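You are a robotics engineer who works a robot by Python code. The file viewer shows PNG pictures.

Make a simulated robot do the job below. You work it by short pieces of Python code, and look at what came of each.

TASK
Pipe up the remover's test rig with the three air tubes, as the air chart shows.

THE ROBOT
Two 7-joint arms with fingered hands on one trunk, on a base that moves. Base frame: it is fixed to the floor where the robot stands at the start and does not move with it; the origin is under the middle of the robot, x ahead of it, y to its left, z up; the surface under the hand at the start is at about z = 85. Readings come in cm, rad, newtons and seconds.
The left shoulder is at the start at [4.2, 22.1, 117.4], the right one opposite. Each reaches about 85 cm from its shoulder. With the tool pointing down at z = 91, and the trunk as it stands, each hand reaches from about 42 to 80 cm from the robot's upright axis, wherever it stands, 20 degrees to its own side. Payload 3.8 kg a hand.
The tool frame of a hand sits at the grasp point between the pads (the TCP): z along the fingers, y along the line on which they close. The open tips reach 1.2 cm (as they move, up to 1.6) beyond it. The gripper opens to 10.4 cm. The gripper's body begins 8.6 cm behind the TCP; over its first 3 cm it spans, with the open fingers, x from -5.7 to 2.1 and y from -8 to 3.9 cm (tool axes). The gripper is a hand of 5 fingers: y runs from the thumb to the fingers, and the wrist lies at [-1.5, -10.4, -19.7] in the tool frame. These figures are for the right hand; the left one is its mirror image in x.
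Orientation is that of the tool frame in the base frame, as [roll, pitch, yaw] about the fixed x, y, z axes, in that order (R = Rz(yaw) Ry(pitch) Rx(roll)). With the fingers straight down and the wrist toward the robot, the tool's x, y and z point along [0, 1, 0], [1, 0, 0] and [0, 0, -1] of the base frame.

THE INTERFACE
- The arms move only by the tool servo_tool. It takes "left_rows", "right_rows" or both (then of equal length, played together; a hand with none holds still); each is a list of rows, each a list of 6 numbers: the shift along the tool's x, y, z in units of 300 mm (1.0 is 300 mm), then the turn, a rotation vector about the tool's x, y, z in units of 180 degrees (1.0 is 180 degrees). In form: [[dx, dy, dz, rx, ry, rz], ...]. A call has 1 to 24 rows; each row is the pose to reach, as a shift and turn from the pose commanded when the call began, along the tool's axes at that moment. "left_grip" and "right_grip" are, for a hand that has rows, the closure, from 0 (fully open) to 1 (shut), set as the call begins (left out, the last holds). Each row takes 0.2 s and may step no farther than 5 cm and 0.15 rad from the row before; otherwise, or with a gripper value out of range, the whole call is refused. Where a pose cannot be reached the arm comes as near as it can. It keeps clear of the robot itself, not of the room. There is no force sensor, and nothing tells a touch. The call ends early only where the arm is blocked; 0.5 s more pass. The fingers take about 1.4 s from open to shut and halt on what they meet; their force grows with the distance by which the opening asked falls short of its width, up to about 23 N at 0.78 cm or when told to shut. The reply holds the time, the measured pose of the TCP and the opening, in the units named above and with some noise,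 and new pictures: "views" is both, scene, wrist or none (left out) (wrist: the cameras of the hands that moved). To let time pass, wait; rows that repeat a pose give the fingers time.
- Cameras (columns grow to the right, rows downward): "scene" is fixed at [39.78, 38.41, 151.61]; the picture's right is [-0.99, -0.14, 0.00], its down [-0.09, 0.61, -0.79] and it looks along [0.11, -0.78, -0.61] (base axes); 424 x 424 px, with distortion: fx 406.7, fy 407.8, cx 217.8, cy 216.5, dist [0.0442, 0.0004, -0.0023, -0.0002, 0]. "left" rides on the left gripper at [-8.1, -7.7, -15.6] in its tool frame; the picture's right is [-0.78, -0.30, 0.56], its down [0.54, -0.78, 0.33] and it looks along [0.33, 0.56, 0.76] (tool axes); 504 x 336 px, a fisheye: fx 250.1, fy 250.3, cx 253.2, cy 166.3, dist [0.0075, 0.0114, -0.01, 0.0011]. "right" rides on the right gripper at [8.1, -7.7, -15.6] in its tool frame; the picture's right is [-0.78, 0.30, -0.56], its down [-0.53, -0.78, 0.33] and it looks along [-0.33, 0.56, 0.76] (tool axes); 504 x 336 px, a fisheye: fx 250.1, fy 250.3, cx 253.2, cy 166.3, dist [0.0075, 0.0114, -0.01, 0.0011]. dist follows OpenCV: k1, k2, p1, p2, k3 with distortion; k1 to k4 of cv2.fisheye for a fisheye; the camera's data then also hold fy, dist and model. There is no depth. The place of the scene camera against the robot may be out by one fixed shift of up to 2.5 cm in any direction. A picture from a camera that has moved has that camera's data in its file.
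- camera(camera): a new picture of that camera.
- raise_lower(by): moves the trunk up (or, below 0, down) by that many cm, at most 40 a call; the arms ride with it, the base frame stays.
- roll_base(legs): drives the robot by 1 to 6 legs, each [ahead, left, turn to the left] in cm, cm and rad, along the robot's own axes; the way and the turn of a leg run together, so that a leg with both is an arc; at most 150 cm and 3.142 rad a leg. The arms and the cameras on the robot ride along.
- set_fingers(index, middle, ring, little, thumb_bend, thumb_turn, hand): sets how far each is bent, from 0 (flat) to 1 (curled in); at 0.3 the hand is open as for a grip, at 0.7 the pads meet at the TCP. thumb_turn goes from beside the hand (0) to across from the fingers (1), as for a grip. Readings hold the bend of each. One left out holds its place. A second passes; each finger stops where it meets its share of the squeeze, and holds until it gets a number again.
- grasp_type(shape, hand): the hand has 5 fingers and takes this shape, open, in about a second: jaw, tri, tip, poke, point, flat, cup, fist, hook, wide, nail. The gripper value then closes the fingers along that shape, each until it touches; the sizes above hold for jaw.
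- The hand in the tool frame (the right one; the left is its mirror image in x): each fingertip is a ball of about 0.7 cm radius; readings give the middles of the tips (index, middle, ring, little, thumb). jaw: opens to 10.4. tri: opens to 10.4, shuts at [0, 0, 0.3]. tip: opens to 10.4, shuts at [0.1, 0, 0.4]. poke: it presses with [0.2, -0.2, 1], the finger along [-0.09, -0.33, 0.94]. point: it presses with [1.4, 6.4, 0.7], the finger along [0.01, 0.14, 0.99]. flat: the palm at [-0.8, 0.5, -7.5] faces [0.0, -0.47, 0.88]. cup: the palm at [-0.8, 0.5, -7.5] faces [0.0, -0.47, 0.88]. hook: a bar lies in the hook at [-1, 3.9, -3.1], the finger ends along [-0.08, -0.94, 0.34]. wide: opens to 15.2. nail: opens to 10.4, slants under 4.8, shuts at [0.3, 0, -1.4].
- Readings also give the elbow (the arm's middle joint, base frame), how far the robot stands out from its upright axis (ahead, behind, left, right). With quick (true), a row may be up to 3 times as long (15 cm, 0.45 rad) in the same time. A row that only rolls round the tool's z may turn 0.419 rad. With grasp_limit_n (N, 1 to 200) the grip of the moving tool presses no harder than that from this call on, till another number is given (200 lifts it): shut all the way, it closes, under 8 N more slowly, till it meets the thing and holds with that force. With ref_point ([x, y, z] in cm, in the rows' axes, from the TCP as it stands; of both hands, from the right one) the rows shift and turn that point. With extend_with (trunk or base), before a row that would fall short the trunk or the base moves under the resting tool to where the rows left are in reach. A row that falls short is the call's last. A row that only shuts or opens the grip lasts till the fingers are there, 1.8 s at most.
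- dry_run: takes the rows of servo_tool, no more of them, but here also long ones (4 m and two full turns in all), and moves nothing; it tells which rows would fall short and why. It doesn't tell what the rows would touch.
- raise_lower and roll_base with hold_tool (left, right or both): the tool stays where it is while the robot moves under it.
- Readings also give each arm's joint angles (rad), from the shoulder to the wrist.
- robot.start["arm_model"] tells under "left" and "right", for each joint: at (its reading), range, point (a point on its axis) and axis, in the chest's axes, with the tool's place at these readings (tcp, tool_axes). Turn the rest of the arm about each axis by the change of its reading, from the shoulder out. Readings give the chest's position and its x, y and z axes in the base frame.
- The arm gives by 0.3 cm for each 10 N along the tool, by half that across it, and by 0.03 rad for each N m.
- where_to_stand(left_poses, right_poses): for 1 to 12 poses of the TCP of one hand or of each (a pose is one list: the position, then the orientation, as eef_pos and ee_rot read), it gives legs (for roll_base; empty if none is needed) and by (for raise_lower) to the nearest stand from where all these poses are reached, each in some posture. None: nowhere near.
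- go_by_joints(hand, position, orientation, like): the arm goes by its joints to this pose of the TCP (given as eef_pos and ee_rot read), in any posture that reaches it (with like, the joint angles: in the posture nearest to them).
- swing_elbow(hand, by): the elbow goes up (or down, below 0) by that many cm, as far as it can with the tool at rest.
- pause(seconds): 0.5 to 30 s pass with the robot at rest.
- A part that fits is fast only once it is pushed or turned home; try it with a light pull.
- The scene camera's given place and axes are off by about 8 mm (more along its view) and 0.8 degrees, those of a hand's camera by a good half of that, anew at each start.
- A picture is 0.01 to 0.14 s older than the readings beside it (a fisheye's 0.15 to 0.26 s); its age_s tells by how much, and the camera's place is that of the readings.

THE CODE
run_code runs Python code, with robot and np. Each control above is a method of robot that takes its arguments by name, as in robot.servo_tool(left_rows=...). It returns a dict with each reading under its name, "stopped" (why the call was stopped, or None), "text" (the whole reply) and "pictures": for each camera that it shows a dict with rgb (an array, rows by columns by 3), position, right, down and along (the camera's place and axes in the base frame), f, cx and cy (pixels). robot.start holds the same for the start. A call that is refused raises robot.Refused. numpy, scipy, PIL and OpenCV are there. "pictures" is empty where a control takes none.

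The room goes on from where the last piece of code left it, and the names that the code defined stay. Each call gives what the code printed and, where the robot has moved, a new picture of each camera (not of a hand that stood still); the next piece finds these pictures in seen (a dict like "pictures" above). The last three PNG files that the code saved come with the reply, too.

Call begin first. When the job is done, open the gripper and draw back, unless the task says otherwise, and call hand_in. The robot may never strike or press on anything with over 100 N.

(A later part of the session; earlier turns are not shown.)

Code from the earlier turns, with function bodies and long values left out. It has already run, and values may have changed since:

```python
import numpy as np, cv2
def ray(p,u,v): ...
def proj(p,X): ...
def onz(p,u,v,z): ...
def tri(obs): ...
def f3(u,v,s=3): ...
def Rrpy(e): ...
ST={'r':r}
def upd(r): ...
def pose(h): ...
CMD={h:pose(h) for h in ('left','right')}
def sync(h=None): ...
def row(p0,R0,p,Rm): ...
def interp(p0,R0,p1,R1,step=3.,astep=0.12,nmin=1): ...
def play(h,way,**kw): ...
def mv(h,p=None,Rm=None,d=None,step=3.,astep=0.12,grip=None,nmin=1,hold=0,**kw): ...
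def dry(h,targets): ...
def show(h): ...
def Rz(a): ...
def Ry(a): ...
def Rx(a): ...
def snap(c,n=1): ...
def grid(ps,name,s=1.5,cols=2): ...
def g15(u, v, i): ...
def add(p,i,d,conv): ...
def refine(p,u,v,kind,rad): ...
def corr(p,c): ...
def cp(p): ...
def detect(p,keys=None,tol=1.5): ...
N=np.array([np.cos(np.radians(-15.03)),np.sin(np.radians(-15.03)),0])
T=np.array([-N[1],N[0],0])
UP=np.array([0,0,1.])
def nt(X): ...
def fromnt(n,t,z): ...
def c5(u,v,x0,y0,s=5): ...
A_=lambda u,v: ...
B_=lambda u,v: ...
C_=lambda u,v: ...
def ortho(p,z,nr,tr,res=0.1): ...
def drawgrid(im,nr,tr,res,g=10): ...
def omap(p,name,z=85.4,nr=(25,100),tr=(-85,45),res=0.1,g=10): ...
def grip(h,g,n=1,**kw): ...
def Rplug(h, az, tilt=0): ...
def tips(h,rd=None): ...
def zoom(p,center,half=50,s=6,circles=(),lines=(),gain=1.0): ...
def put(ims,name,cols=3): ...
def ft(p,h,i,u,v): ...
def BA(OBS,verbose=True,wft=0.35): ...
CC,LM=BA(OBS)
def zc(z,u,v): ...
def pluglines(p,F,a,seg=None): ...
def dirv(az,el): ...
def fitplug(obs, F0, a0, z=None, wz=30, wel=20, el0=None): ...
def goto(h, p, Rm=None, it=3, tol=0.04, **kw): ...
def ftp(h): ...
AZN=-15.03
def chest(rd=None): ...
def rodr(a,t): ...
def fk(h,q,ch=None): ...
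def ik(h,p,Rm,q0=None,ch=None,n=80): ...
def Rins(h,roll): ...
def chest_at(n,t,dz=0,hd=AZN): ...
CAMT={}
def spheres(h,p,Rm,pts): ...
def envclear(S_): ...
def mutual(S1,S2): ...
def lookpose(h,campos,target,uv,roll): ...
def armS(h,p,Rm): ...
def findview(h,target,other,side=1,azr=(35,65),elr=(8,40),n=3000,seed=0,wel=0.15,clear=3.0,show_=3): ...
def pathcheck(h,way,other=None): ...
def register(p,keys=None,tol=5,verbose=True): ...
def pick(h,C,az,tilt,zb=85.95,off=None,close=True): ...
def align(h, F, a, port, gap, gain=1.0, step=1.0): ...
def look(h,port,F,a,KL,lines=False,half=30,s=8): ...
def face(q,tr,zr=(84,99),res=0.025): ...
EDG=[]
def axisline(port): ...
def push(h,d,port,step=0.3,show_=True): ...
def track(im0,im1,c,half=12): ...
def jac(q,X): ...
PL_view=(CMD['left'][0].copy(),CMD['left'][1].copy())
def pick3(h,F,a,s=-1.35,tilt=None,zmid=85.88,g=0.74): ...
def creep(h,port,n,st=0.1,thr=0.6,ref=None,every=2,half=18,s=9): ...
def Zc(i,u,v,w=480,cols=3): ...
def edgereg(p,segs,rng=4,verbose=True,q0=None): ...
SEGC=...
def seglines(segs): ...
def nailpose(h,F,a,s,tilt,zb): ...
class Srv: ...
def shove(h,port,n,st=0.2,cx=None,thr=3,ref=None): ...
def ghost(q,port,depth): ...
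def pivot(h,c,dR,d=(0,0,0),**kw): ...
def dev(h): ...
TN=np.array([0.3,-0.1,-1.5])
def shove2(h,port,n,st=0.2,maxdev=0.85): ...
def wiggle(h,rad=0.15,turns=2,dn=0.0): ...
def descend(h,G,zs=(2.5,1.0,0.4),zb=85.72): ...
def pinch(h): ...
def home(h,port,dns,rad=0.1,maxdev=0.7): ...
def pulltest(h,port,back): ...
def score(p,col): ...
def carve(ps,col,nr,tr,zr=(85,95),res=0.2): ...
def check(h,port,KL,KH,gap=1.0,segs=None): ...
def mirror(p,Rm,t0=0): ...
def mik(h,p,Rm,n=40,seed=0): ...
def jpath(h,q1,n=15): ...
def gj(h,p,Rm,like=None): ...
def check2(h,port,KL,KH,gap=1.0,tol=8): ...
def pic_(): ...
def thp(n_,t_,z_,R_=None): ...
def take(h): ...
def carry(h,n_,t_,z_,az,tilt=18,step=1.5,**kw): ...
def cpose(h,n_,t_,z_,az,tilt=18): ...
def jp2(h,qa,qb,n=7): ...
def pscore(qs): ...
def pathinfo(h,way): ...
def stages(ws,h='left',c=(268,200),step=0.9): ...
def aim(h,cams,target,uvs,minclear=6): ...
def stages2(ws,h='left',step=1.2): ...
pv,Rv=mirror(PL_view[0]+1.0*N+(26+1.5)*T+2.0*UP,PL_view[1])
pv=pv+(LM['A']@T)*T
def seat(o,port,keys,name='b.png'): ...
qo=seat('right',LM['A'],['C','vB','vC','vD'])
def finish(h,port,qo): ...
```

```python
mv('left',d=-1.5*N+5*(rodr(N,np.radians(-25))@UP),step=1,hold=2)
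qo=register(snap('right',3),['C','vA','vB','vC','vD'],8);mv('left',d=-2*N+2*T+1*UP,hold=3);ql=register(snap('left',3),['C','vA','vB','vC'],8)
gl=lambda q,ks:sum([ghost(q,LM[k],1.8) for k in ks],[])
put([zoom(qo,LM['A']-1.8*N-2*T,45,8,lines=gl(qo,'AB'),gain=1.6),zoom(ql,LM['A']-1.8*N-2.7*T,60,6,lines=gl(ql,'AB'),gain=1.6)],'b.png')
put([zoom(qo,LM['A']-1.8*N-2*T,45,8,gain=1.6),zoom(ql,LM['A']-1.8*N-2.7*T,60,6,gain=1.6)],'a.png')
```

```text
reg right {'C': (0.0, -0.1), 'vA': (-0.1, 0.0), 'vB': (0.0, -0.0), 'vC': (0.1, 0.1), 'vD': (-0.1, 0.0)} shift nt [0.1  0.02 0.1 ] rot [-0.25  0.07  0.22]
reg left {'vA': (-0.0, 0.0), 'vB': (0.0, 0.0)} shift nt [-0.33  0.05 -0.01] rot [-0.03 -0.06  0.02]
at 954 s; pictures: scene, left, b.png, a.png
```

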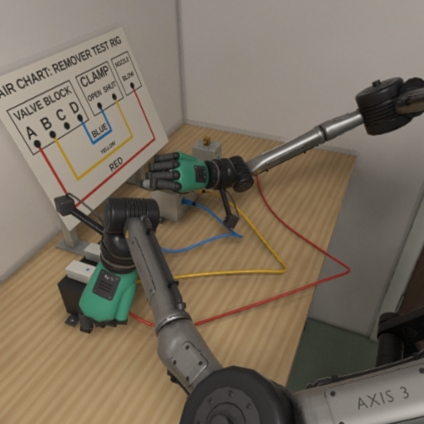

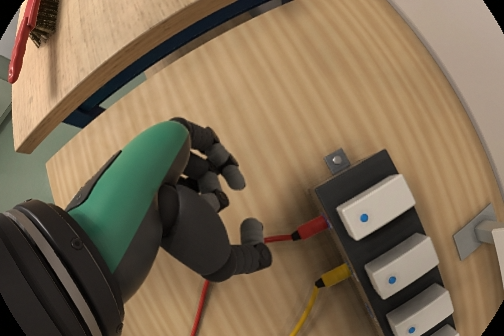

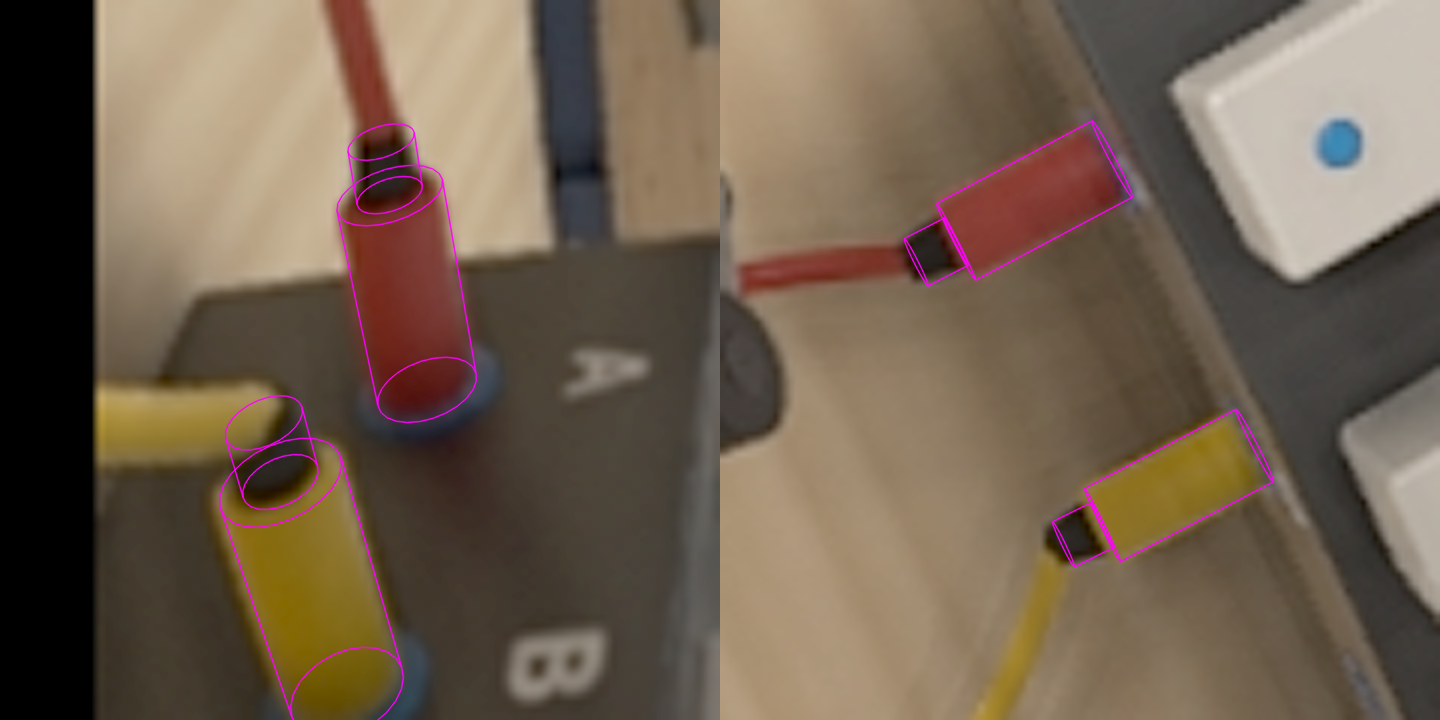

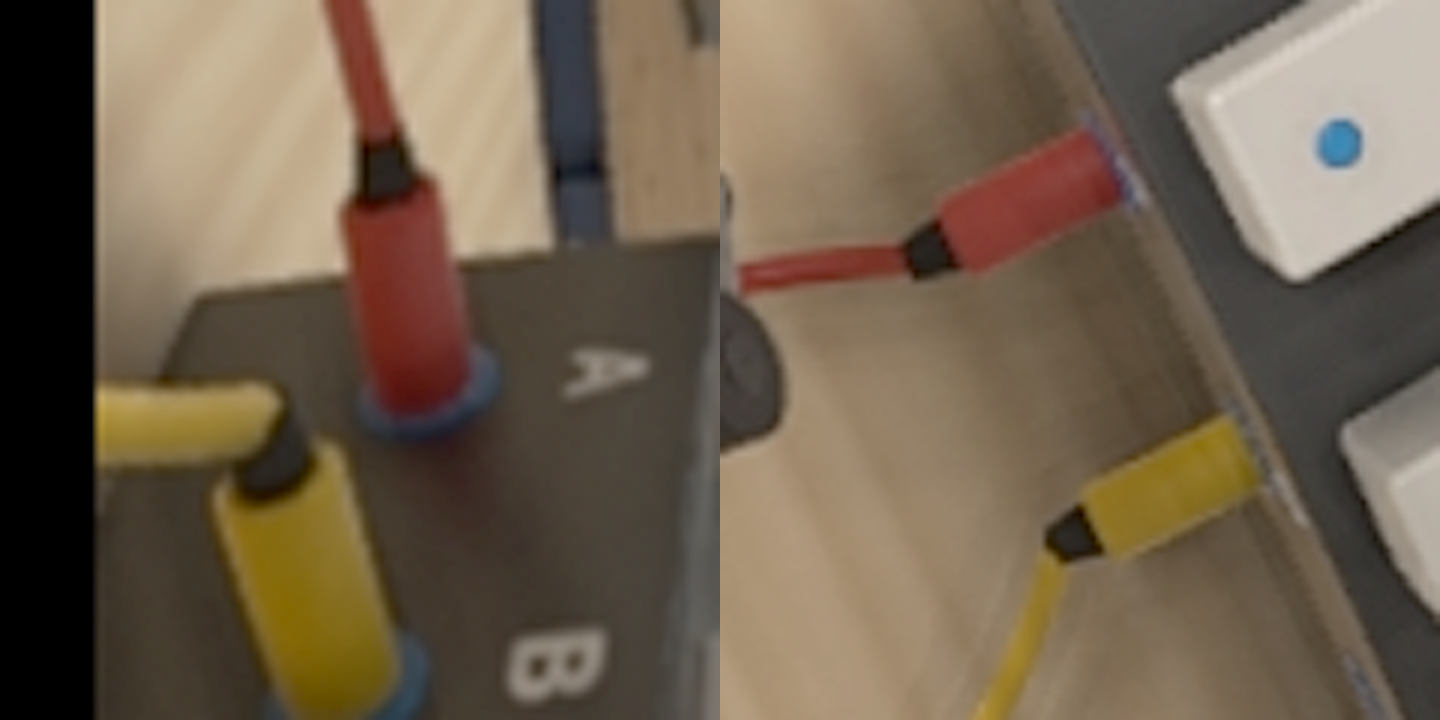

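```python
mv('left',fromnt(58,14,101),step=2.5)
F2=fromnt(62.5,-53,85.92);a2=dirv(np.radians(AZN-10),0);G,Rg=nailpose('right',F2,a2,-1.6,22,85.75)
W=[(pv-12*T+3*UP-4*N,Rv),(fromnt(60,-36,106),Rplug('right',AZN+10,25)),(G+10*UP-2*N,Rg),(G+4*UP-1*T,Rg)]
pathinfo('right',W);txt=dry('right',W);print(txt[:200])
if txt.startswith('every'):
    for w in W:
        r=mv('right',*w,step=3)
        if r.get('bad'): break
mv('right',hold=3);show('right')
v=snap('right',3);Z=[zoom(v,F2-1*a2,60,6,lines=pluglines(v,F2,a2),gain=1.3),zoom(v,F2-1*a2,60,6,gain=1.3)];put(Z,'a.png')
```

```text
[ 65.89 -19.4  108.71] [ -0.     0.37   5.7  -53.  ] end tmin -53.0 [ 1.33  1.05 -1.92  1.5  -2.18 -0.97  2.63] elb [ 25.98 -46.5  123.89]
[ 60. -36. 106.] [ -0.     0.2    8.74 -54.71] end tmin -49.7 [ 0.51  0.83 -0.42  1.97  0.23 -1.8   1.91] elb [ 21.93 -43.21 112.27]
[ 59.22 -52.88  94.29] [ -0.     0.25   5.42 -57.78] end tmin -57.8 [ 0.35  0.79 -0.24  1.5   0.1  -1.54  1.96] elb [ 19.55 -42.68 110.26]
[ 61.22 -53.88  88.29] [ -0.     0.55  -0.58 -58.78] end tmin -58.8 [ 0.41  0.64 -0.23  1.25 -0.03 -1.36  1.93] elb [ 21.65 -39.51 108.4 ]
every row is in reach
right fingertips at the last pose, as now bent (base frame): [[44.0, -69.6, 89.6], [43.1, -66.4, 92.3], [41.6, -65.3, 92.4], [40.4, -64.7, 92.7], [45.8, -65.8, 89.7]]
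right pos [ 45.17 -68.    87.97] err [ 0.01 -0.09 -0.32] rot err [-0.29  0.2   0.19] w 2.74 q [0.559, 0.86, -0.653, 1.236, 0.243, -1.332, 2.157] elbow [10.3, -47.75, 112.75]
at 966 s; pictures: scene, right, left, a.png
```

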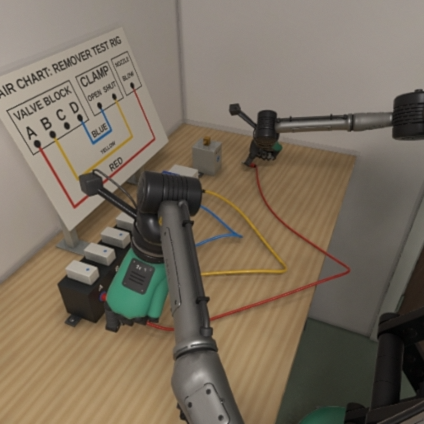

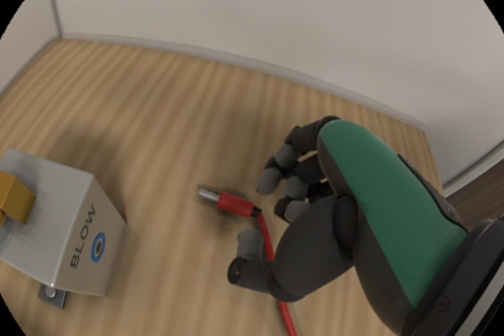

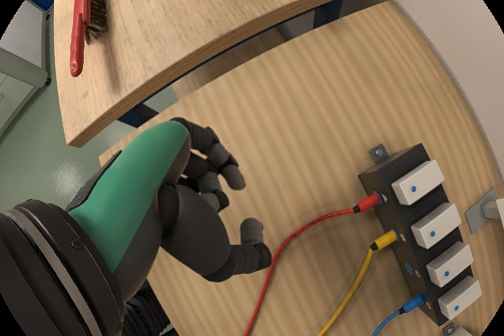

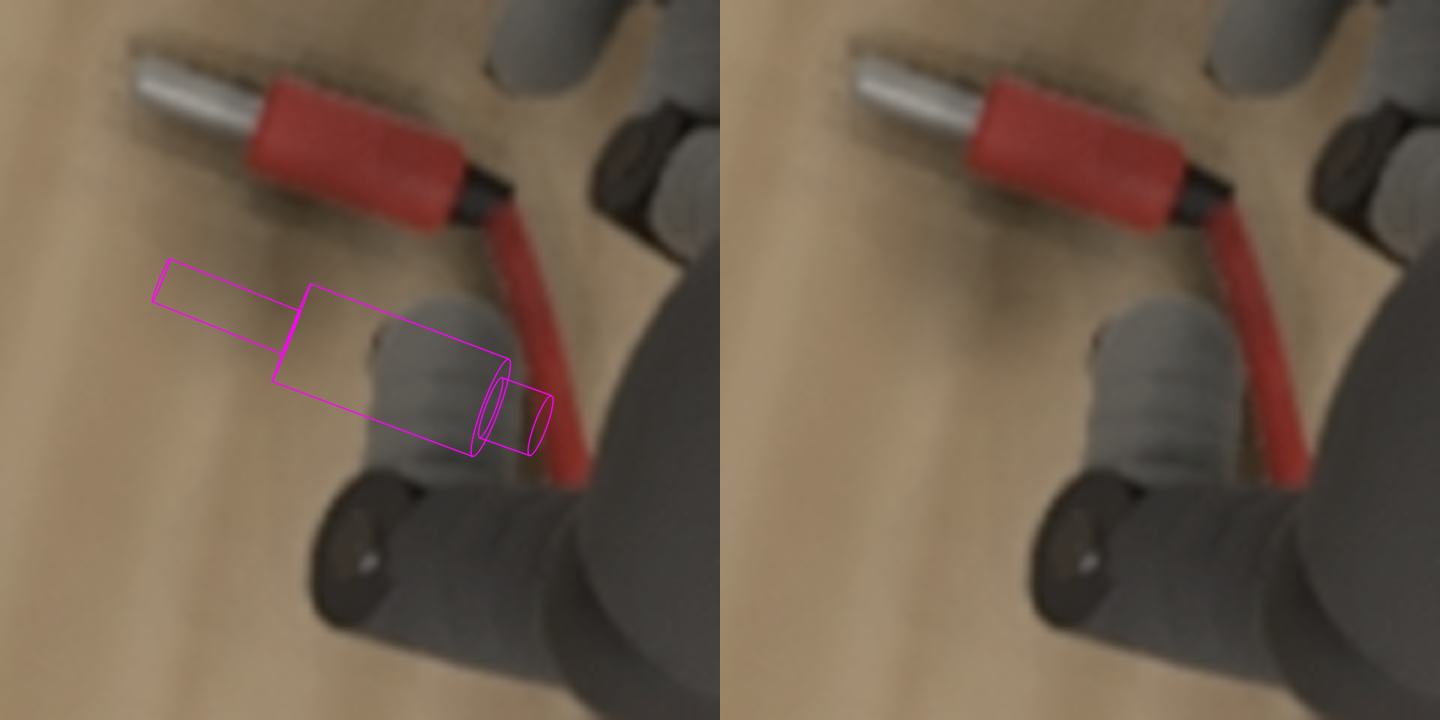

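```python
obs=[(v,1.8,*zc(Z[1],856-720,75)),(v,0,*zc(Z[1],985-720,120)),(v,-2.75,*zc(Z[1],1170-720,190))]
F2,a2=fitplug(obs,F2,a2,z=85.92,el0=0)
G,Rg=nailpose('right',F2,a2,-1.6,21,85.75);mv('right',G+2.5*UP,Rg,step=1,hold=3)
v=snap('right',3);Z=[zoom(v,F2-1*a2,45,8,lines=pluglines(v,F2,a2),gain=1.3),zoom(v,F2-1*a2,45,8,gain=1.3)];put(Z,'a.png');show('right')
```

```text
F [ 46.77 -70.36  85.92] nt [ 63.42 -55.83  85.92] az,el [-23.05   0.25] res [ 0.29 -0.1  -0.59  0.14  0.3  -0.05]
right pos [ 45.62 -69.81  86.53] err [ 0.09  0.14 -0.26] rot err [-0.23 -0.18  0.25] w 2.74 q [0.595, 0.827, -0.66, 1.108, 0.244, -1.234, 2.086] elbow [11.05, -47.32, 112.98]
at 967 s; pictures: scene, right, a.png
```

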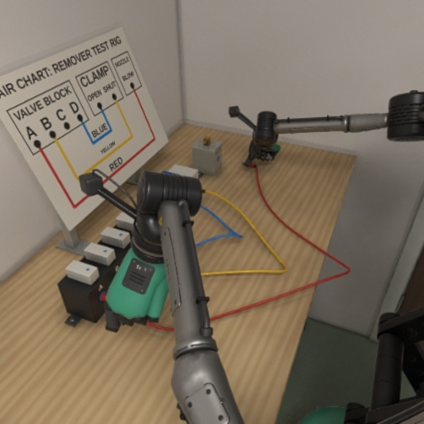

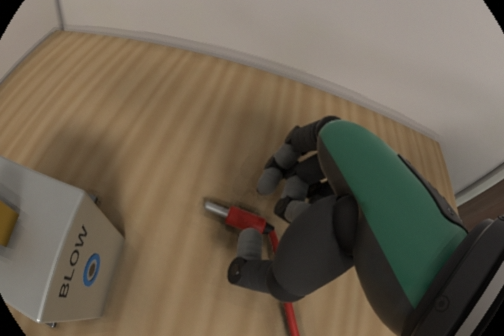

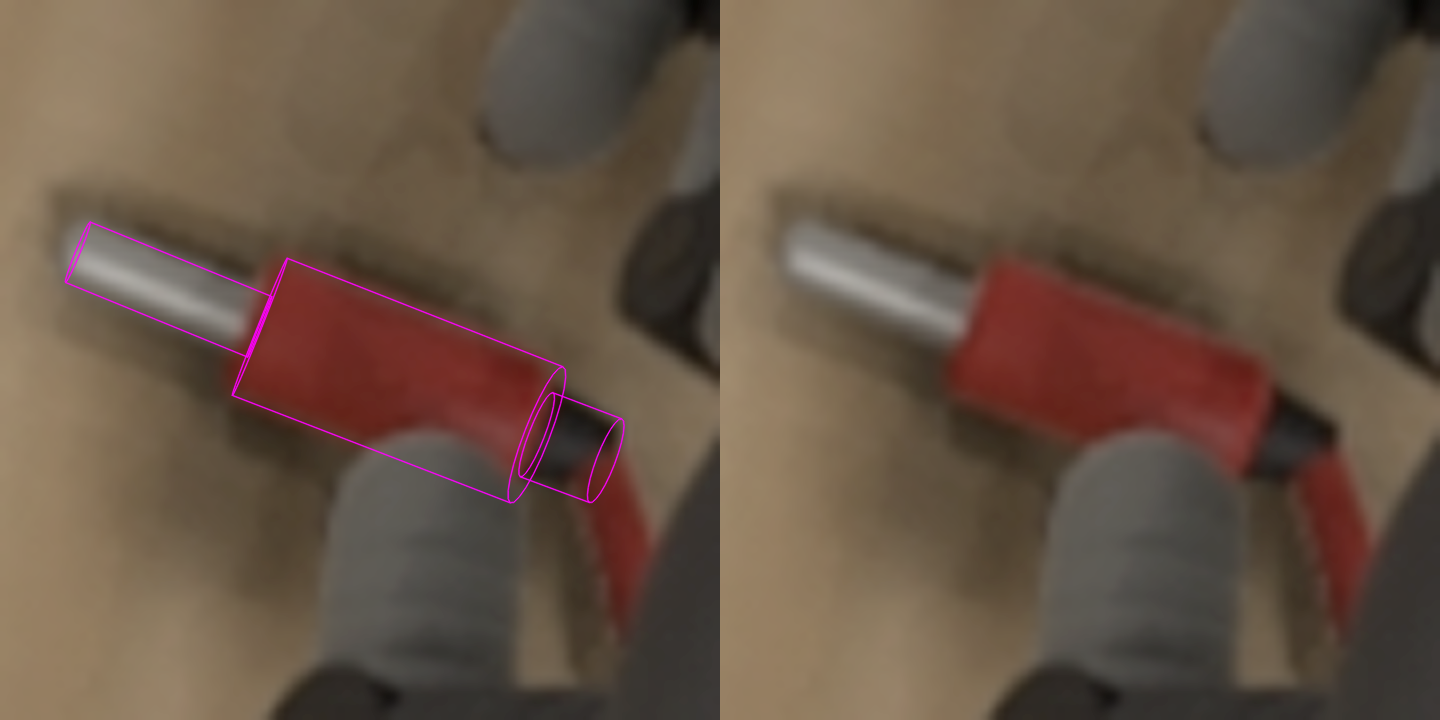

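```python
F2=F2+0.1*a2-0.1*T
G,Rg=nailpose('right',F2,a2,-1.55,21,85.75);mv('right',G+2*UP,Rg,hold=1)
if descend('right',G,zs=(1.0,0.4),zb=85.72): take('right')
```

```text
1.0 [ 61.74 -57.84  86.45  62.32 -53.71  86.6 ] [ 0.08  0.07 -0.19]
0.4 [ 61.84 -57.97  85.93  62.41 -53.84  86.08] [ 0.18 -0.06 -0.11]
[ 61.68 -57.74  85.73  62.26 -53.61  85.88] [ 0.02  0.17 -0.02]
w 2.74 tips [ 0.19  2.11 -1.37 -0.91 -0.4  -4.64  0.26 -2.06 -1.51] bend [0.71, 0.93, 0.95, 0.96, 0.5, 1.0]
w 0.88 tips [ 0.33  1.04 -1.45 -0.92 -0.43 -5.64  0.3  -1.32 -1.62] bend [0.75, 0.99, 1.0, 1.0, 0.5, 1.0]
w 0.82 tips [ 0.27  1.11 -1.35 -0.84 -0.23 -5.61  0.27 -1.43 -1.43] bend [0.74, 0.99, 1.0, 1.0, 0.5, 1.0]
w 0.76 tips [ 0.29  0.94 -1.24 -0.93 -0.21 -5.81  0.39 -1.25 -1.61] bend [0.75, 1.0, 1.0, 1.0, 0.5, 1.0]
at 975 s; pictures: scene, right, a.png
```

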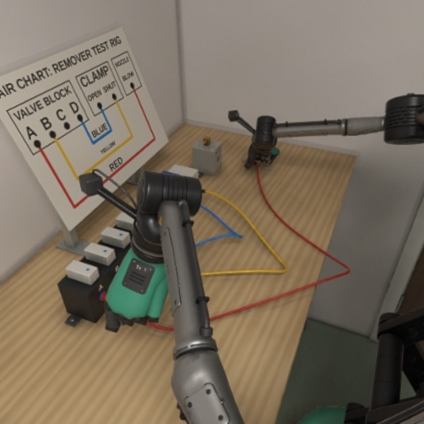

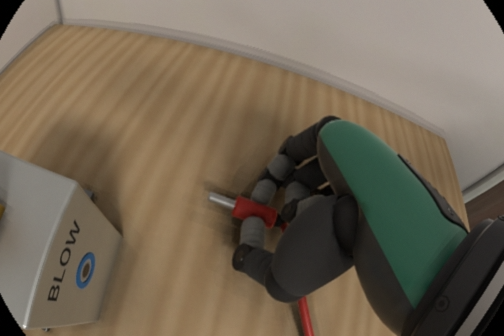

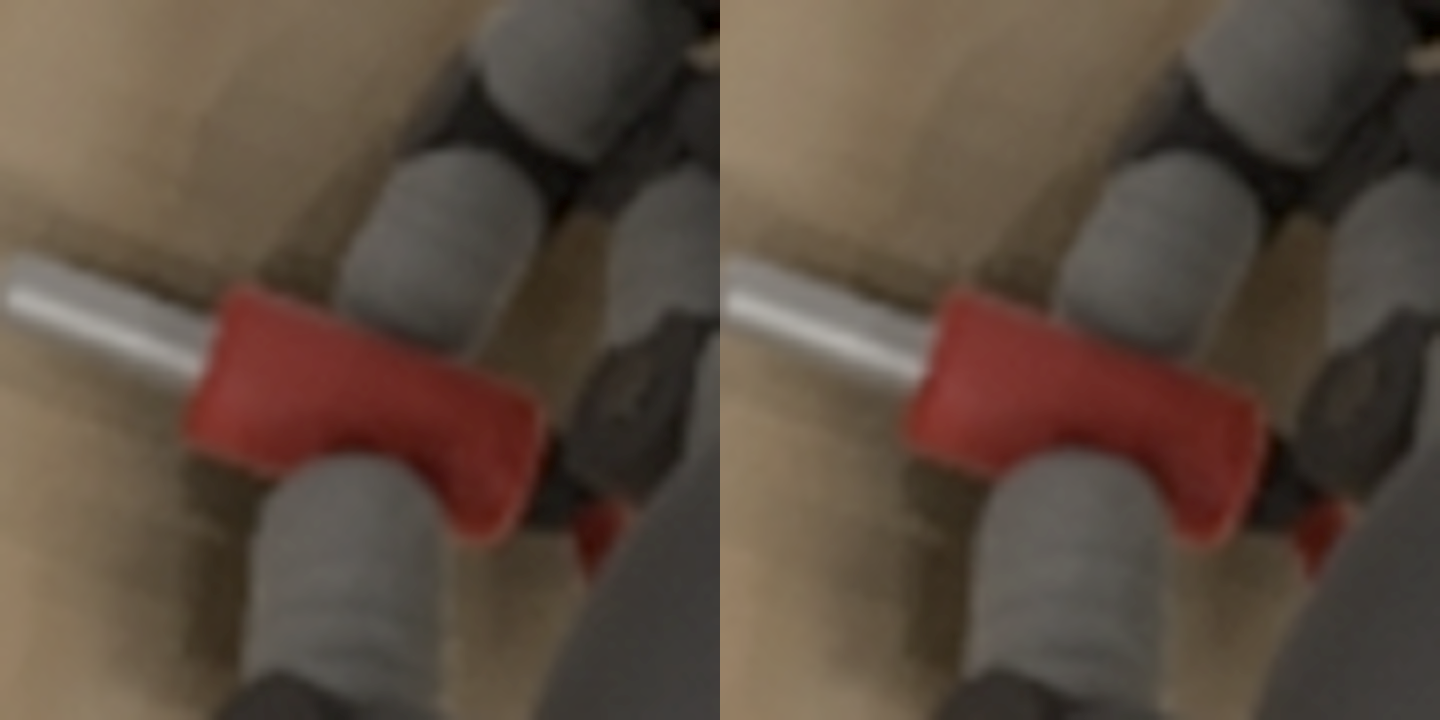

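```python
Ri=rodr(N,np.radians(25))@Rplug('right',AZN-3,21);Pp=LM['BLOW']-6.5*N-Ri@TN
W=[(fromnt(61.5,-52,90)-Ri@TN,Ri),(Pp,Ri)];pathinfo('right',W);txt=dry('right',W+[(Pp+5.5*N,Ri)]);print(txt[:200])
if txt.startswith('every'):
    mv('right',d=2*UP,step=1)
    for w in W: mv('right',*w,step=1.2,astep=0.08)
mv('right',hold=2);show('right');ftp('right')
pl=PL_view[0]+1.0*N+(-23+1.5)*T+2.0*UP;Rl=PL_view[1]
SR=spheres('right',*fk('right',ik('right',Pp+5.5*N,Ri)[0])[:3])
WL=[(fromnt(60,16,106),Rplug('left',AZN-10,25)),(fromnt(66,0,110),Rl),(pl+10*T+3*UP-2*N,Rl),(pl,Rl)]
S_=pathinfo('left',WL);print('mutual',mutual(S_,SR),'cam',nt(pl+Rl@CAMT['left'][0]));print(dry('left',WL)[:300])
```

```text
[ 61.75 -51.47  88.59] [ -0.     0.78  -2.41 -60.19] end tmin -58.7 [ 0.51  0.88 -0.4   1.17  0.71 -1.23  1.78] elb [ 21.53 -44.27 113.33]
[ 64.08 -48.45  88.19] [ -0.     0.76  -0.76 -55.73] end tmin -55.7 [ 0.59  0.8  -0.45  1.12  0.64 -1.25  1.81] elb [ 23.66 -42.49 112.67]
every row is in reach
right fingertips at the last pose, as now bent (base frame): [[54.1, -66.1, 88.9], [51.4, -65.7, 92.9], [49.8, -65.1, 93.1], [48.7, -64.6, 93.3], [54.6, -64.2, 90.1]]
right pos [ 49.49 -63.28  88.18] err [ 0.17  0.13 -0.01] rot err [-0.01  0.39  0.07] w 0.71 q [0.62, 0.813, -0.515, 1.108, 0.675, -1.236, 1.833] elbow [11.64, -47.57, 113.48]
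w 0.71 tips [ 0.46  1.03 -1.34 -0.95 -0.18 -5.96  0.34 -1.27 -1.54] bend [0.75, 1.0, 1.0, 1.0, 0.5, 1.0]
[ 60.  16. 106.] [-0.    0.01  9.57  1.94] end tmin 1.9 [ 1.19  0.64 -1.3   1.88  0.54 -1.99  2.52] elb [ 33.65  36.56 120.27]
[ 66.   0. 110.] [-0.    0.02  6.58 -6.6 ] end tmin -2.5 [ 1.12  0.76 -1.62  1.61 -1.94 -0.63  2.2 ] elb [ 30.89  39.42 118.84]
[ 67.89 -23.5  108.71] [ -0.     0.42   8.17 -25.96] end tmin -26.0 [ 1.11  0.02 -1.6   1.03 -1.73 -0.59  1.95] elb [ 35.94  19.18 115.7 ]
[ 69.89 -33.5  105.71] [-24.07   0.     4.63 -35.96] end tmin -36.0 [ 1.12 -0.4  -1.78  0.33 -1.83 -0.69  2.27] elb [ 32.31   7.51 116.4 ]
mutual 5.218043707338353 cam [ 55.16 -25.44  95.97]
left hand would fall short: row 4 (row 4: the arm would meet the robot's body; short by 3.9 cm and 0.0 rad; the last pose is in reach with the trunk moved by -15.0 cm; with extend_with the robot looks for a place from which the rows are in reach)
left fingertips at the last pose, as now bent (base f
at 979 s; pictures: scene, right
```

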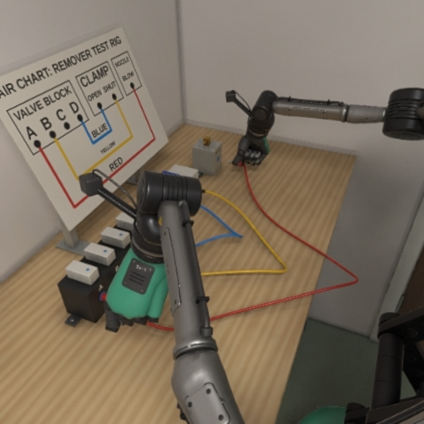

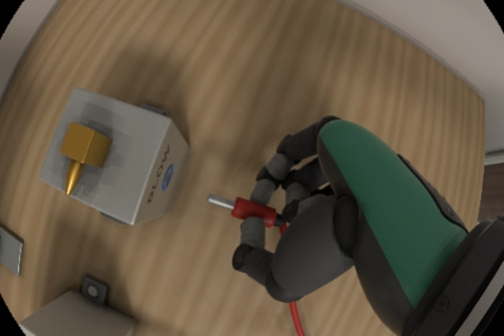

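```python
for dt,dn,rz in ((4,0,0),(5,-1,0),(6,-1,-6),(7,0,-6)):
    R2_=Rz(rz)@Rl;cam=pl+Rl@CAMT['left'][0]+dt*T+dn*N;p2_=cam-R2_@CAMT['left'][0]
    WL=[(fromnt(62,10,106),CMD['left'][1]),(fromnt(66,0,110),Rl),(p2_+8*T+3*UP-2*N,R2_),(p2_,R2_)]
    S_=pathinfo('left',WL);print('mutual',mutual(S_,SR),'cam',nt(cam));print(dry('left',WL)[:100]);print()
```

```text
[ 62.  10. 106.] [-0.    0.17  8.45  3.45] end tmin 3.5 [ 1.18  0.54 -1.11  1.65  0.89 -1.84  2.57] elb [ 34.9   34.21 120.02]
[ 66.   0. 110.] [-0.    0.19  8.74 -8.95] end tmin -2.5 [ 1.14  0.76 -1.64  1.61 -1.93 -0.64  2.19] elb [ 31.03  39.41 119.1 ]
[ 67.89 -21.5  108.71] [ -0.     0.49   8.17 -23.96] end tmin -24.0 [ 1.11  0.09 -1.6   1.1  -1.73 -0.59  1.94] elb [ 36.02  21.25 115.66]
[ 69.89 -29.5  105.71] [ -9.1    0.     4.63 -31.96] end tmin -32.0 [ 1.09 -0.4  -1.79  0.22 -1.94 -0.74  2.42] elb [ 32.22   7.46 116.3 ]
mutual 9.118200264251826 cam [ 55.16 -21.44  95.97]
left hand would fall short: row 4 (row 4: joint 2 at its end (1 is at the shoulder); short by 0.8 cm

[ 62.  10. 106.] [-0.    0.17  8.45  3.45] end tmin 3.5 [ 1.18  0.54 -1.11  1.65  0.89 -1.84  2.57] elb [ 34.9   34.21 120.02]
[ 66.   0. 110.] [-0.    0.19  8.74 -8.95] end tmin -2.5 [ 1.14  0.76 -1.64  1.61 -1.93 -0.64  2.19] elb [ 31.03  39.41 119.1 ]
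[ 66.89 -20.5  108.71] [ -0.     0.55   8.43 -22.96] end tmin -23.0 [ 1.08  0.15 -1.58  1.19 -1.71 -0.58  1.89] elb [ 35.71  22.88 115.14]
[ 68.89 -28.5  105.71] [ -0.     0.08   5.03 -30.96] end tmin -31.0 [ 1.09 -0.32 -1.73  0.49 -1.86 -0.7   2.24] elb [ 33.41   9.6  116.23]
mutual 9.945624993209115 cam [ 54.16 -20.44  95.97]
every row is in reach
left fingertips at the last pose, as now bent (base frame): [[57.1, -45.8, 106

[ 62.  10. 106.] [-0.    0.17  8.45  3.45] end tmin 3.5 [ 1.18  0.54 -1.11  1.65  0.89 -1.84  2.57] elb [ 34.9   34.21 120.02]
[ 66.   0. 110.] [-0.    0.19  8.74 -8.95] end tmin -2.5 [ 1.14  0.76 -1.64  1.61 -1.93 -0.64  2.19] elb [ 31.03  39.41 119.1 ]
[ 65.97 -20.99 108.71] [ -0.     0.56   8.69 -23.3 ] end tmin -23.3 [ 1.17  0.16 -1.69  1.17 -1.8  -0.62  2.09] elb [ 36.65  23.13 116.99]
[ 67.97 -28.99 105.71] [ -0.     0.08   5.24 -31.3 ] end tmin -31.3 [ 1.12 -0.32 -1.82  0.46 -1.94 -0.75  2.42] elb [ 33.7    9.64 116.71]
mutual 9.835616602399135 cam [ 54.16 -19.44  95.97]
left hand would fall short: row 3, 4 (row 3: the arm is stretched; short by 8.5 cm and 2.478 rad; an

[ 62.  10. 106.] [-0.    0.17  8.45  3.45] end tmin 3.5 [ 1.18  0.54 -1.11  1.65  0.89 -1.84  2.57] elb [ 34.9   34.21 120.02]
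[ 66.   0. 110.] [-0.    0.19  8.74 -8.95] end tmin -2.5 [ 1.14  0.76 -1.64  1.61 -1.93 -0.64  2.19] elb [ 31.03  39.41 119.1 ]
[ 66.97 -19.99 108.71] [ -0.     0.57   8.39 -22.3 ] end tmin -22.3 [ 1.19  0.16 -1.72  1.15 -1.82 -0.64  2.15] elb [ 36.88  23.39 117.52]
[ 68.97 -27.99 105.71] [ -0.     0.07   4.85 -30.3 ] end tmin -30.3 [ 1.13 -0.33 -1.85  0.4  -1.96 -0.77  2.49] elb [ 33.64   9.4  116.83]
mutual 10.948943711330731 cam [ 55.16 -18.44  95.97]
left hand would fall short: row 3, 4 (row 3: the arm is stretched; short by 8.4 cm and 2.566 rad; an
at 979 s; pictures: scene
```

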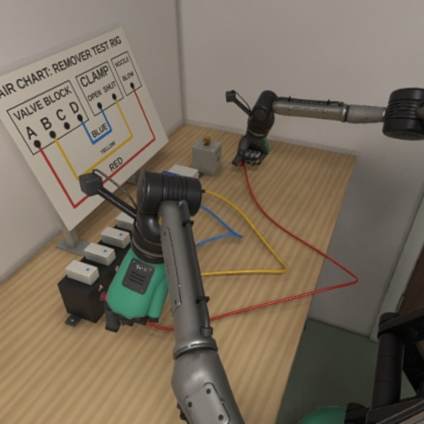

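```python
pl2=pl+5.5*T-1.3*N+0.5*UP
mv('left',fromnt(62,10,108),step=3);r=mv('left',fromnt(65,2,111),Rl,step=2,astep=0.1);show('left')
WL=[(pl2+8*T+3*UP-2*N,Rl),(pl2,Rl)];pathinfo('left',WL);txt=dry('left',WL);print(txt[:200])
if txt.startswith('every') and not r.get('bad'):
    for w in WL: mv('left',*w,step=2.5)
    mv('left',hold=3);show('left')
    vl=snap('left',3);vr=snap('right',3);print(list(LM),len(SEGC),[ (nt(a_),nt(b_)) for a_,b_ in SEGC]);print(type(EDG))
    c=LM['BLOW']-4*N
    Z=[zoom(vl,c,45,8,gain=1.4),zoom(vr,c,60,6,gain=1.3)];put(Z,'a.png')
```

```text
left pos [ 63.51 -14.69 110.99] err [ 0.21  0.23 -0.01] rot err [ 0.29 -0.21 -0.01] w 2.54 q [1.588, 0.728, -2.204, 1.689, -1.59, -0.922, 2.131] elbow [42.38, 29.11, 127.32]
[ 66.59 -20.   109.21] [ -0.     0.58   8.99 -22.46] end tmin -22.5 [ 1.11  0.18 -1.6   1.24 -1.65 -0.58  1.85] elb [ 35.96  23.78 115.45]
[ 68.59 -28.   106.21] [ -0.     0.16   5.61 -30.46] end tmin -30.5 [ 1.11 -0.24 -1.7   0.63 -1.81 -0.67  2.15] elb [ 34.31  11.66 115.92]
every row is in reach
left fingertips at the last pose, as now bent (base frame): [[57.0, -45.2, 107.4], [56.0, -41.1, 107.2], [56.2, -39.6, 108.3], [56.3, -38.7, 109.2], [58.7, -42.5, 104.9]]
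left pos [ 59.01 -44.59 106.19] err [ 0.02  0.24 -0.02] rot err [ 0.17 -0.08 -0.07] w 2.54 q [1.192, -0.262, -1.941, 0.628, -1.546, -0.752, 2.142] elbow [36.69, 2.0, 117.85]
['A', 'B', 'BLOW', 'C', 'D', 'OPEN', 'SHUT', 'cA', 'cB', 'cBL', 'cC', 'cD', 'cO', 'cS', 'vA', 'vB', 'vC', 'vD'] 5 [(array([ 71.4 , -23.53,  96.3 ]), array([ 71.4 , -27.48,  96.3 ])), (array([ 71.4 , -27.48,  96.3 ]), array([ 75.9 , -27.48,  96.3 ])), (array([ 75.9 , -27.48,  96.3 ]), array([ 75.9 , -23.53,  96.3 ])), (array([ 70.29, -30.  ,  93.5 ]), array([ 70.29, -35.37,  93.5 ])), (array([ 70.29, -35.37,  93.5 ]), array([ 76.29, -35.37,  93.5 ]))]
<class 'list'>
at 992 s; pictures: scene, left, a.png
```

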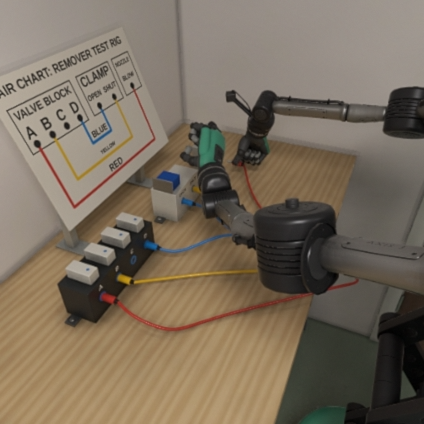

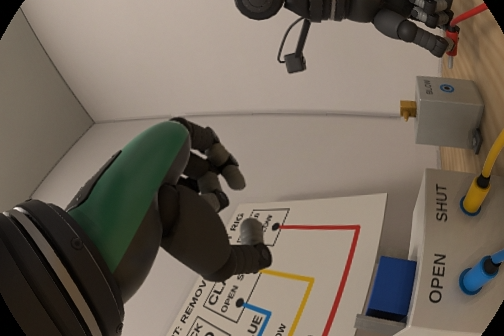

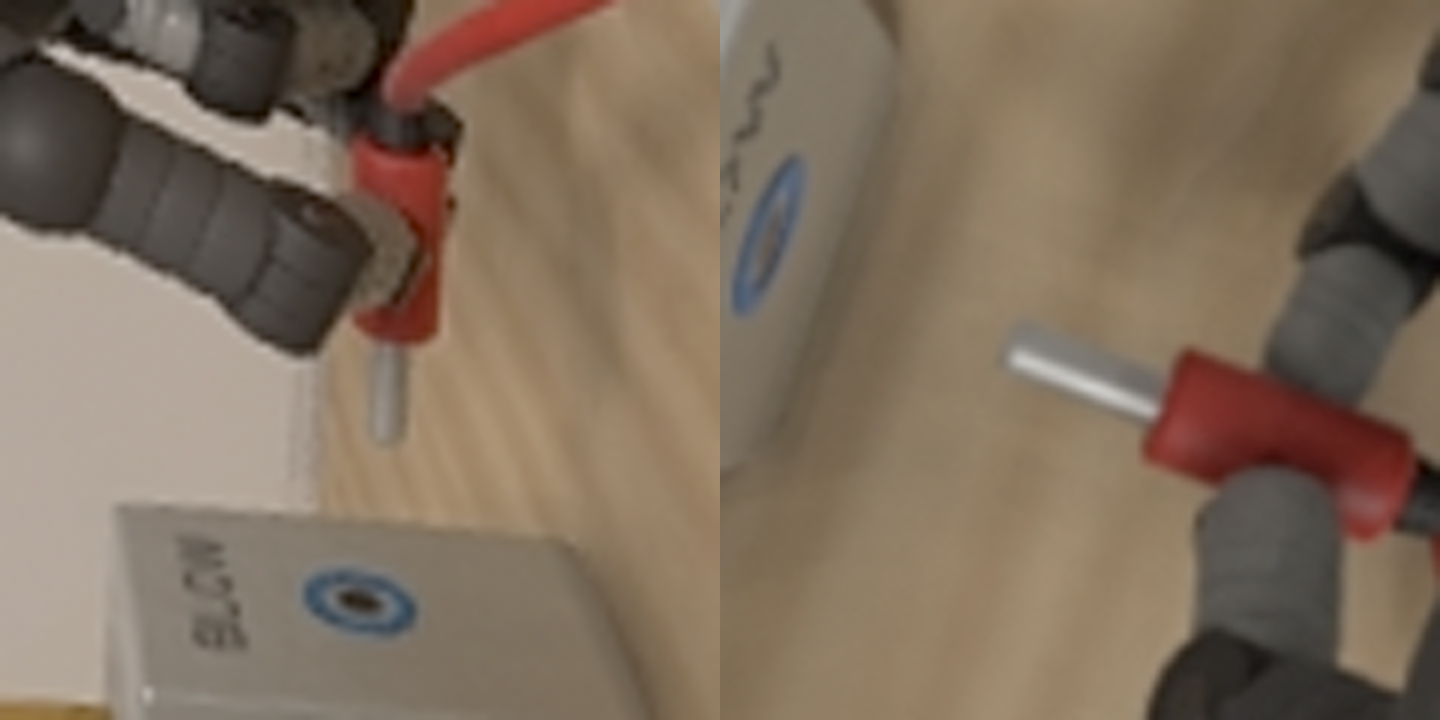

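```python
def regpt(p,X,uv,q=None):
    q=dict(q or cp(p));d=ray(q,*uv);v_=X-q['position'];sh=v_-(v_@d)*d;q['position']=q['position']+sh;q['done']=1;print('regpt shift',nt(sh));return q
PB=LM['BLOW'];print(nt(PB))
ql=regpt(vl,PB,zc(Z[0],361,602));qr=regpt(vr,PB,zc(Z[1],770-720,236))
SEGN=[(fromnt(70.29,-46.05,93.5),fromnt(70.29,-51.9,93.5)),(fromnt(70.29,-46.05,93.5),fromnt(76.29,-46.05,93.5)),(fromnt(70.29,-51.9,93.5),fromnt(76.29,-51.9,93.5)),(fromnt(76.29,-46.05,93.5),fromnt(76.29,-51.9,93.5))]
qe=edgereg(vr,SEGN,4);print('port px',proj(qe,PB),proj(qr,PB))
obs=[(ql,1.8,*zc(Z[0],387,438)),(ql,-2.75,*zc(Z[0],401,158)),(ql,0,*zc(Z[0],394,322)),(qr,1.8,*zc(Z[1],1012-720,347)),(qr,0,*zc(Z[1],1166-720,404)),(qr,-2.75,*zc(Z[1],1392-720,487))]
F,a=fitplug(obs,PB-5*N,N)
Z2=[zoom(ql,c,45,8,gain=1.4,lines=pluglines(ql,F,a)),zoom(qr,c,60,6,gain=1.3,lines=pluglines(qr,F,a))];put(Z2,'b.png')
put([zoom(qe,fromnt(72,-49,92),80,6,lines=[np.linspace(*s,8) for s in SEGN],circles=[(PB,0.3)])],'c.png')
print(nt(F+1.8*a-PB),np.degrees(nt(a)))
```

```text
[ 70.32 -48.98  89.61]
regpt shift [ 0.09 -0.02  0.29]
regpt shift [0.28 0.12 0.06]
edgereg n 28 med 0.11 shift [ 0.25  0.12 -0.14] [-0.01 -0.02  0.04]
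port px [167.   176.53] [167.92 176.9 ]
F [ 50.72 -64.07  89.53] nt [ 65.6  -48.72  89.53] az,el [-16.58  -0.28] res [-0.06 -0.08  0.16 -1.8   0.11  0.42 -0.39 -0.32 -0.59 -0.01  0.12  0.29]
[-2.92  0.21 -0.08] [57.27 -1.55 -0.28]
at 992 s; pictures: b.png, c.png
```

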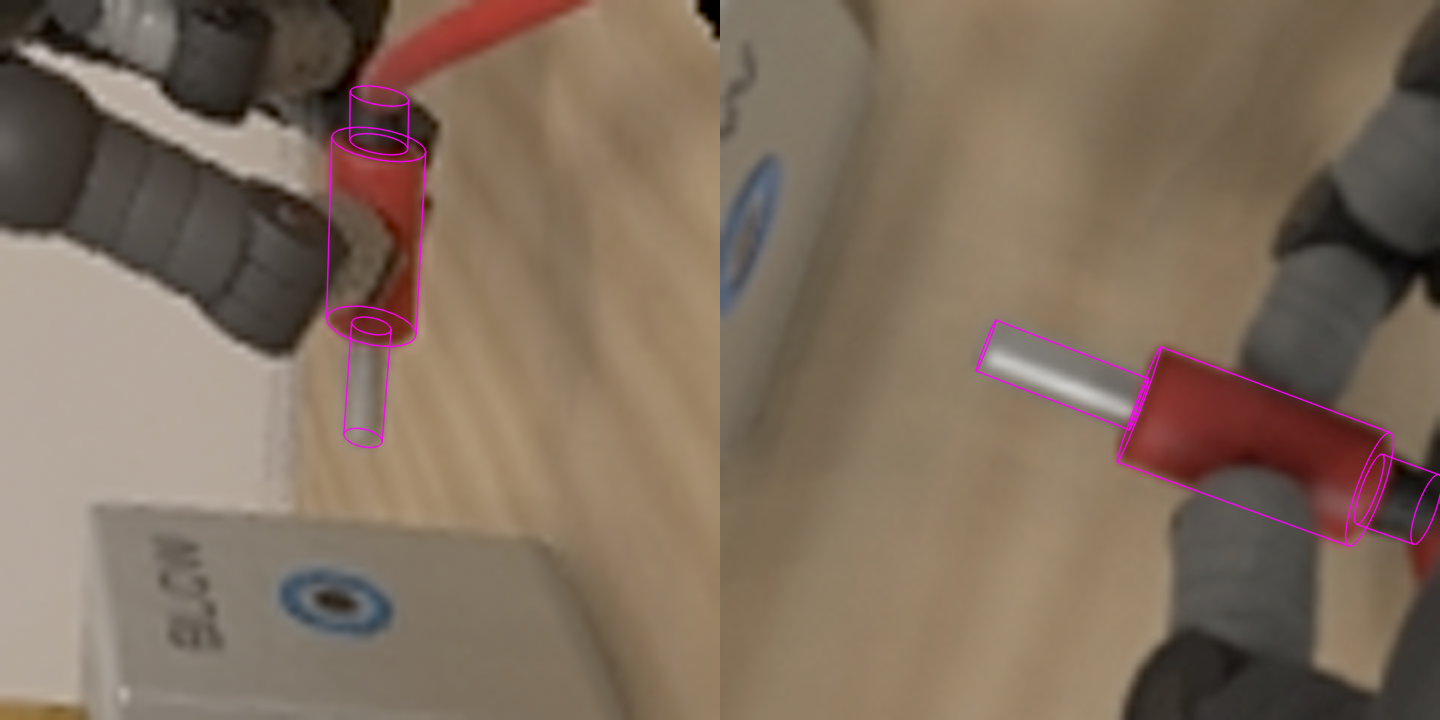

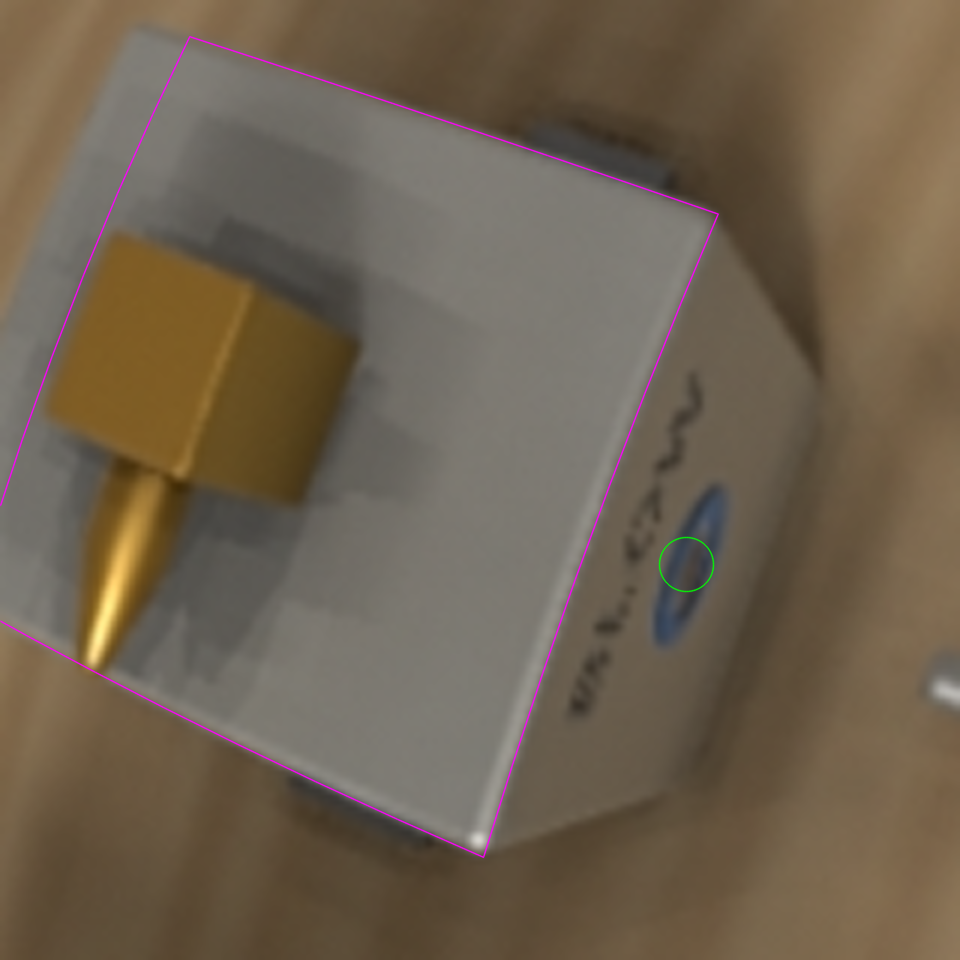

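```python
SEGN=SEGN[:3];uvL=zc(Z[0],361,602);refL=vl['rgb'].copy()
def check3(gap):
    vo=snap('left',3);vh=snap('right',3);sh=track(refL,vo['rgb'],np.array(uvL)+[-14,12],9);print('left img shift',sh.round(2))
    qo=regpt(vo,PB,np.array(uvL)+sh);qh=edgereg(vh,SEGN,6)
    ax=[np.array([PB-N*s for s in np.linspace(0,7,8)])];sg=[(-2.75,0,0.68),(0,1.8,0.3)]
    Z=[zoom(q,PB-1.9*N,hf,s_,lines=ax+[l for i,l in enumerate(pluglines(q,PB-(1.8+gap)*N,N,sg)) if i in (0,1,4,5)],gain=g_) for q,hf,s_,g_ in ((qo,27,13,1.3),(qh,44,8,1.3))];put(Z,'a.png');return qo,qh,Z
F,a=align('right',F,a,PB,1.0);mv('right',hold=2)
qo,qh,Z=check3(1.0);ftp('right');dev('right')
```

```text
tip off (n,t,z) [-2.92  0.21 -0.08] dir [-1.55 -0.28]
expected tip off [-1.03  0.15 -0.08]
left img shift [0.  0.4]
regpt shift [ 0.05 -0.04  0.29]
edgereg n 27 med 0.1 shift [ 0.1   0.14 -0.22] [-0.02  0.    0.04]
w 0.7 tips [ 0.35  0.97 -1.38 -0.95 -0.18 -5.96  0.42 -1.38 -1.44] bend [0.75, 1.0, 1.0, 1.0, 0.5, 1.0]
dev pos [ 0.09  0.24 -0.15] rot(n,t,z) deg [-0.18  0.02  0.03]
at 994 s; pictures: scene, right, a.png
```

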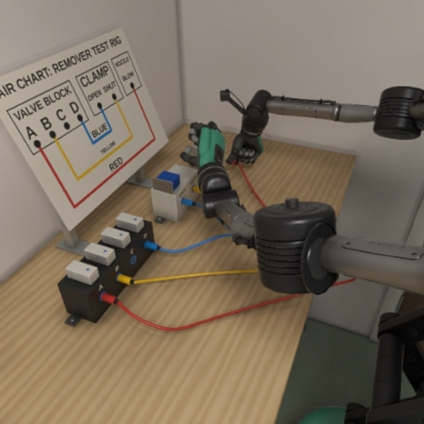

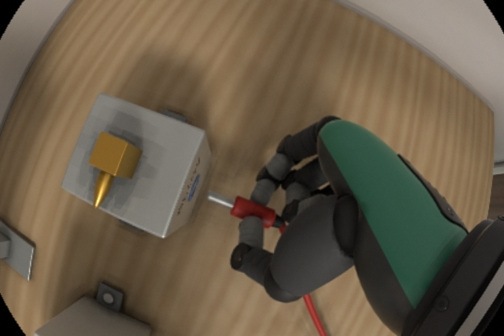

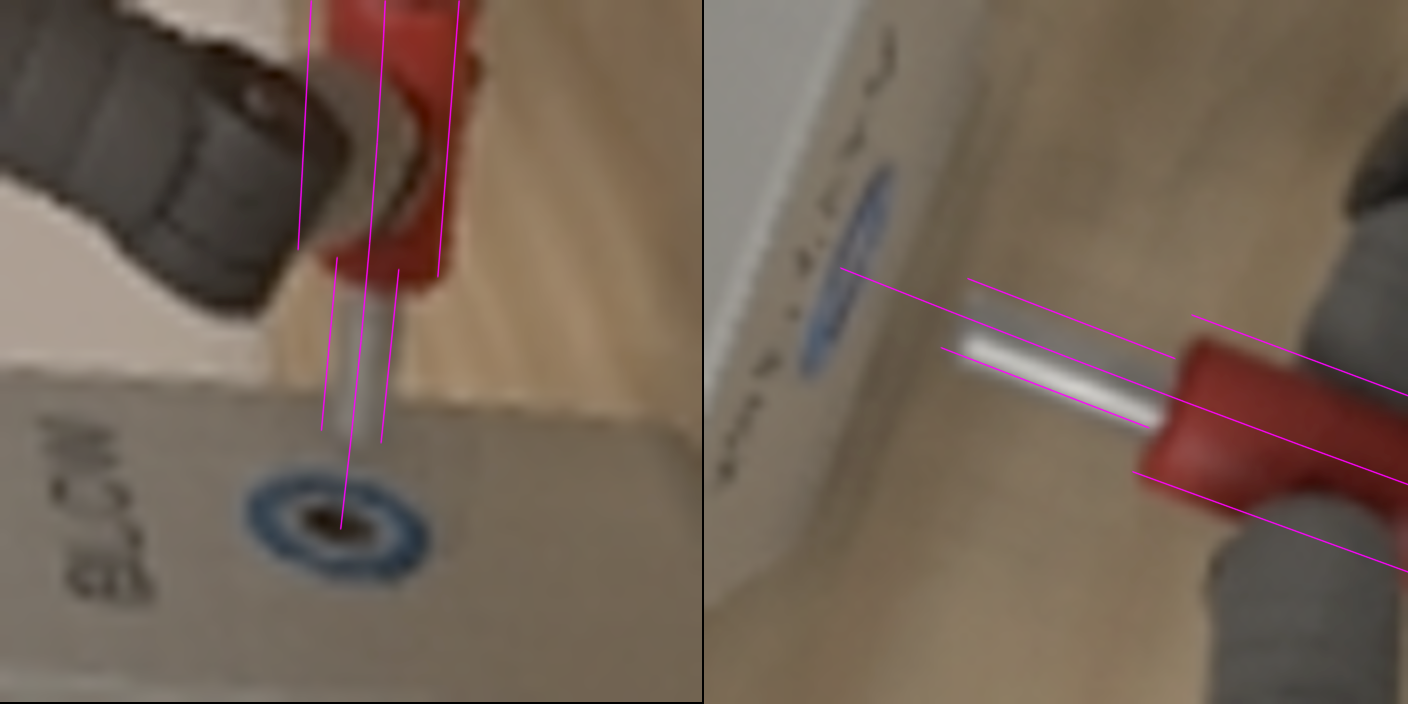

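```python
pivot('right',PB-1*N,rodr(T,np.radians(1.0)),d=0.08*UP-0.12*T+0.65*N,step=0.3,hold=3)
uvL=tuple(np.array(uvL)+[-0.3,-0.3])
qo,qh,Z=check3(0.35);ftp('right');dev('right')
```

```text
left img shift [-0.08  0.22]
regpt shift [ 0.09 -0.    0.24]
edgereg n 27 med 0.1 shift [ 0.13  0.09 -0.05] [-0.02  0.    0.06]
w 0.7 tips [ 0.43  0.89 -1.41 -0.95 -0.18 -5.96  0.42 -1.38 -1.44] bend [0.75, 1.0, 1.0, 1.0, 0.5, 1.0]
dev pos [-0.09  0.19 -0.1 ] rot(n,t,z) deg [-0.15  0.12 -0.08]
at 996 s; pictures: scene, right, a.png
```

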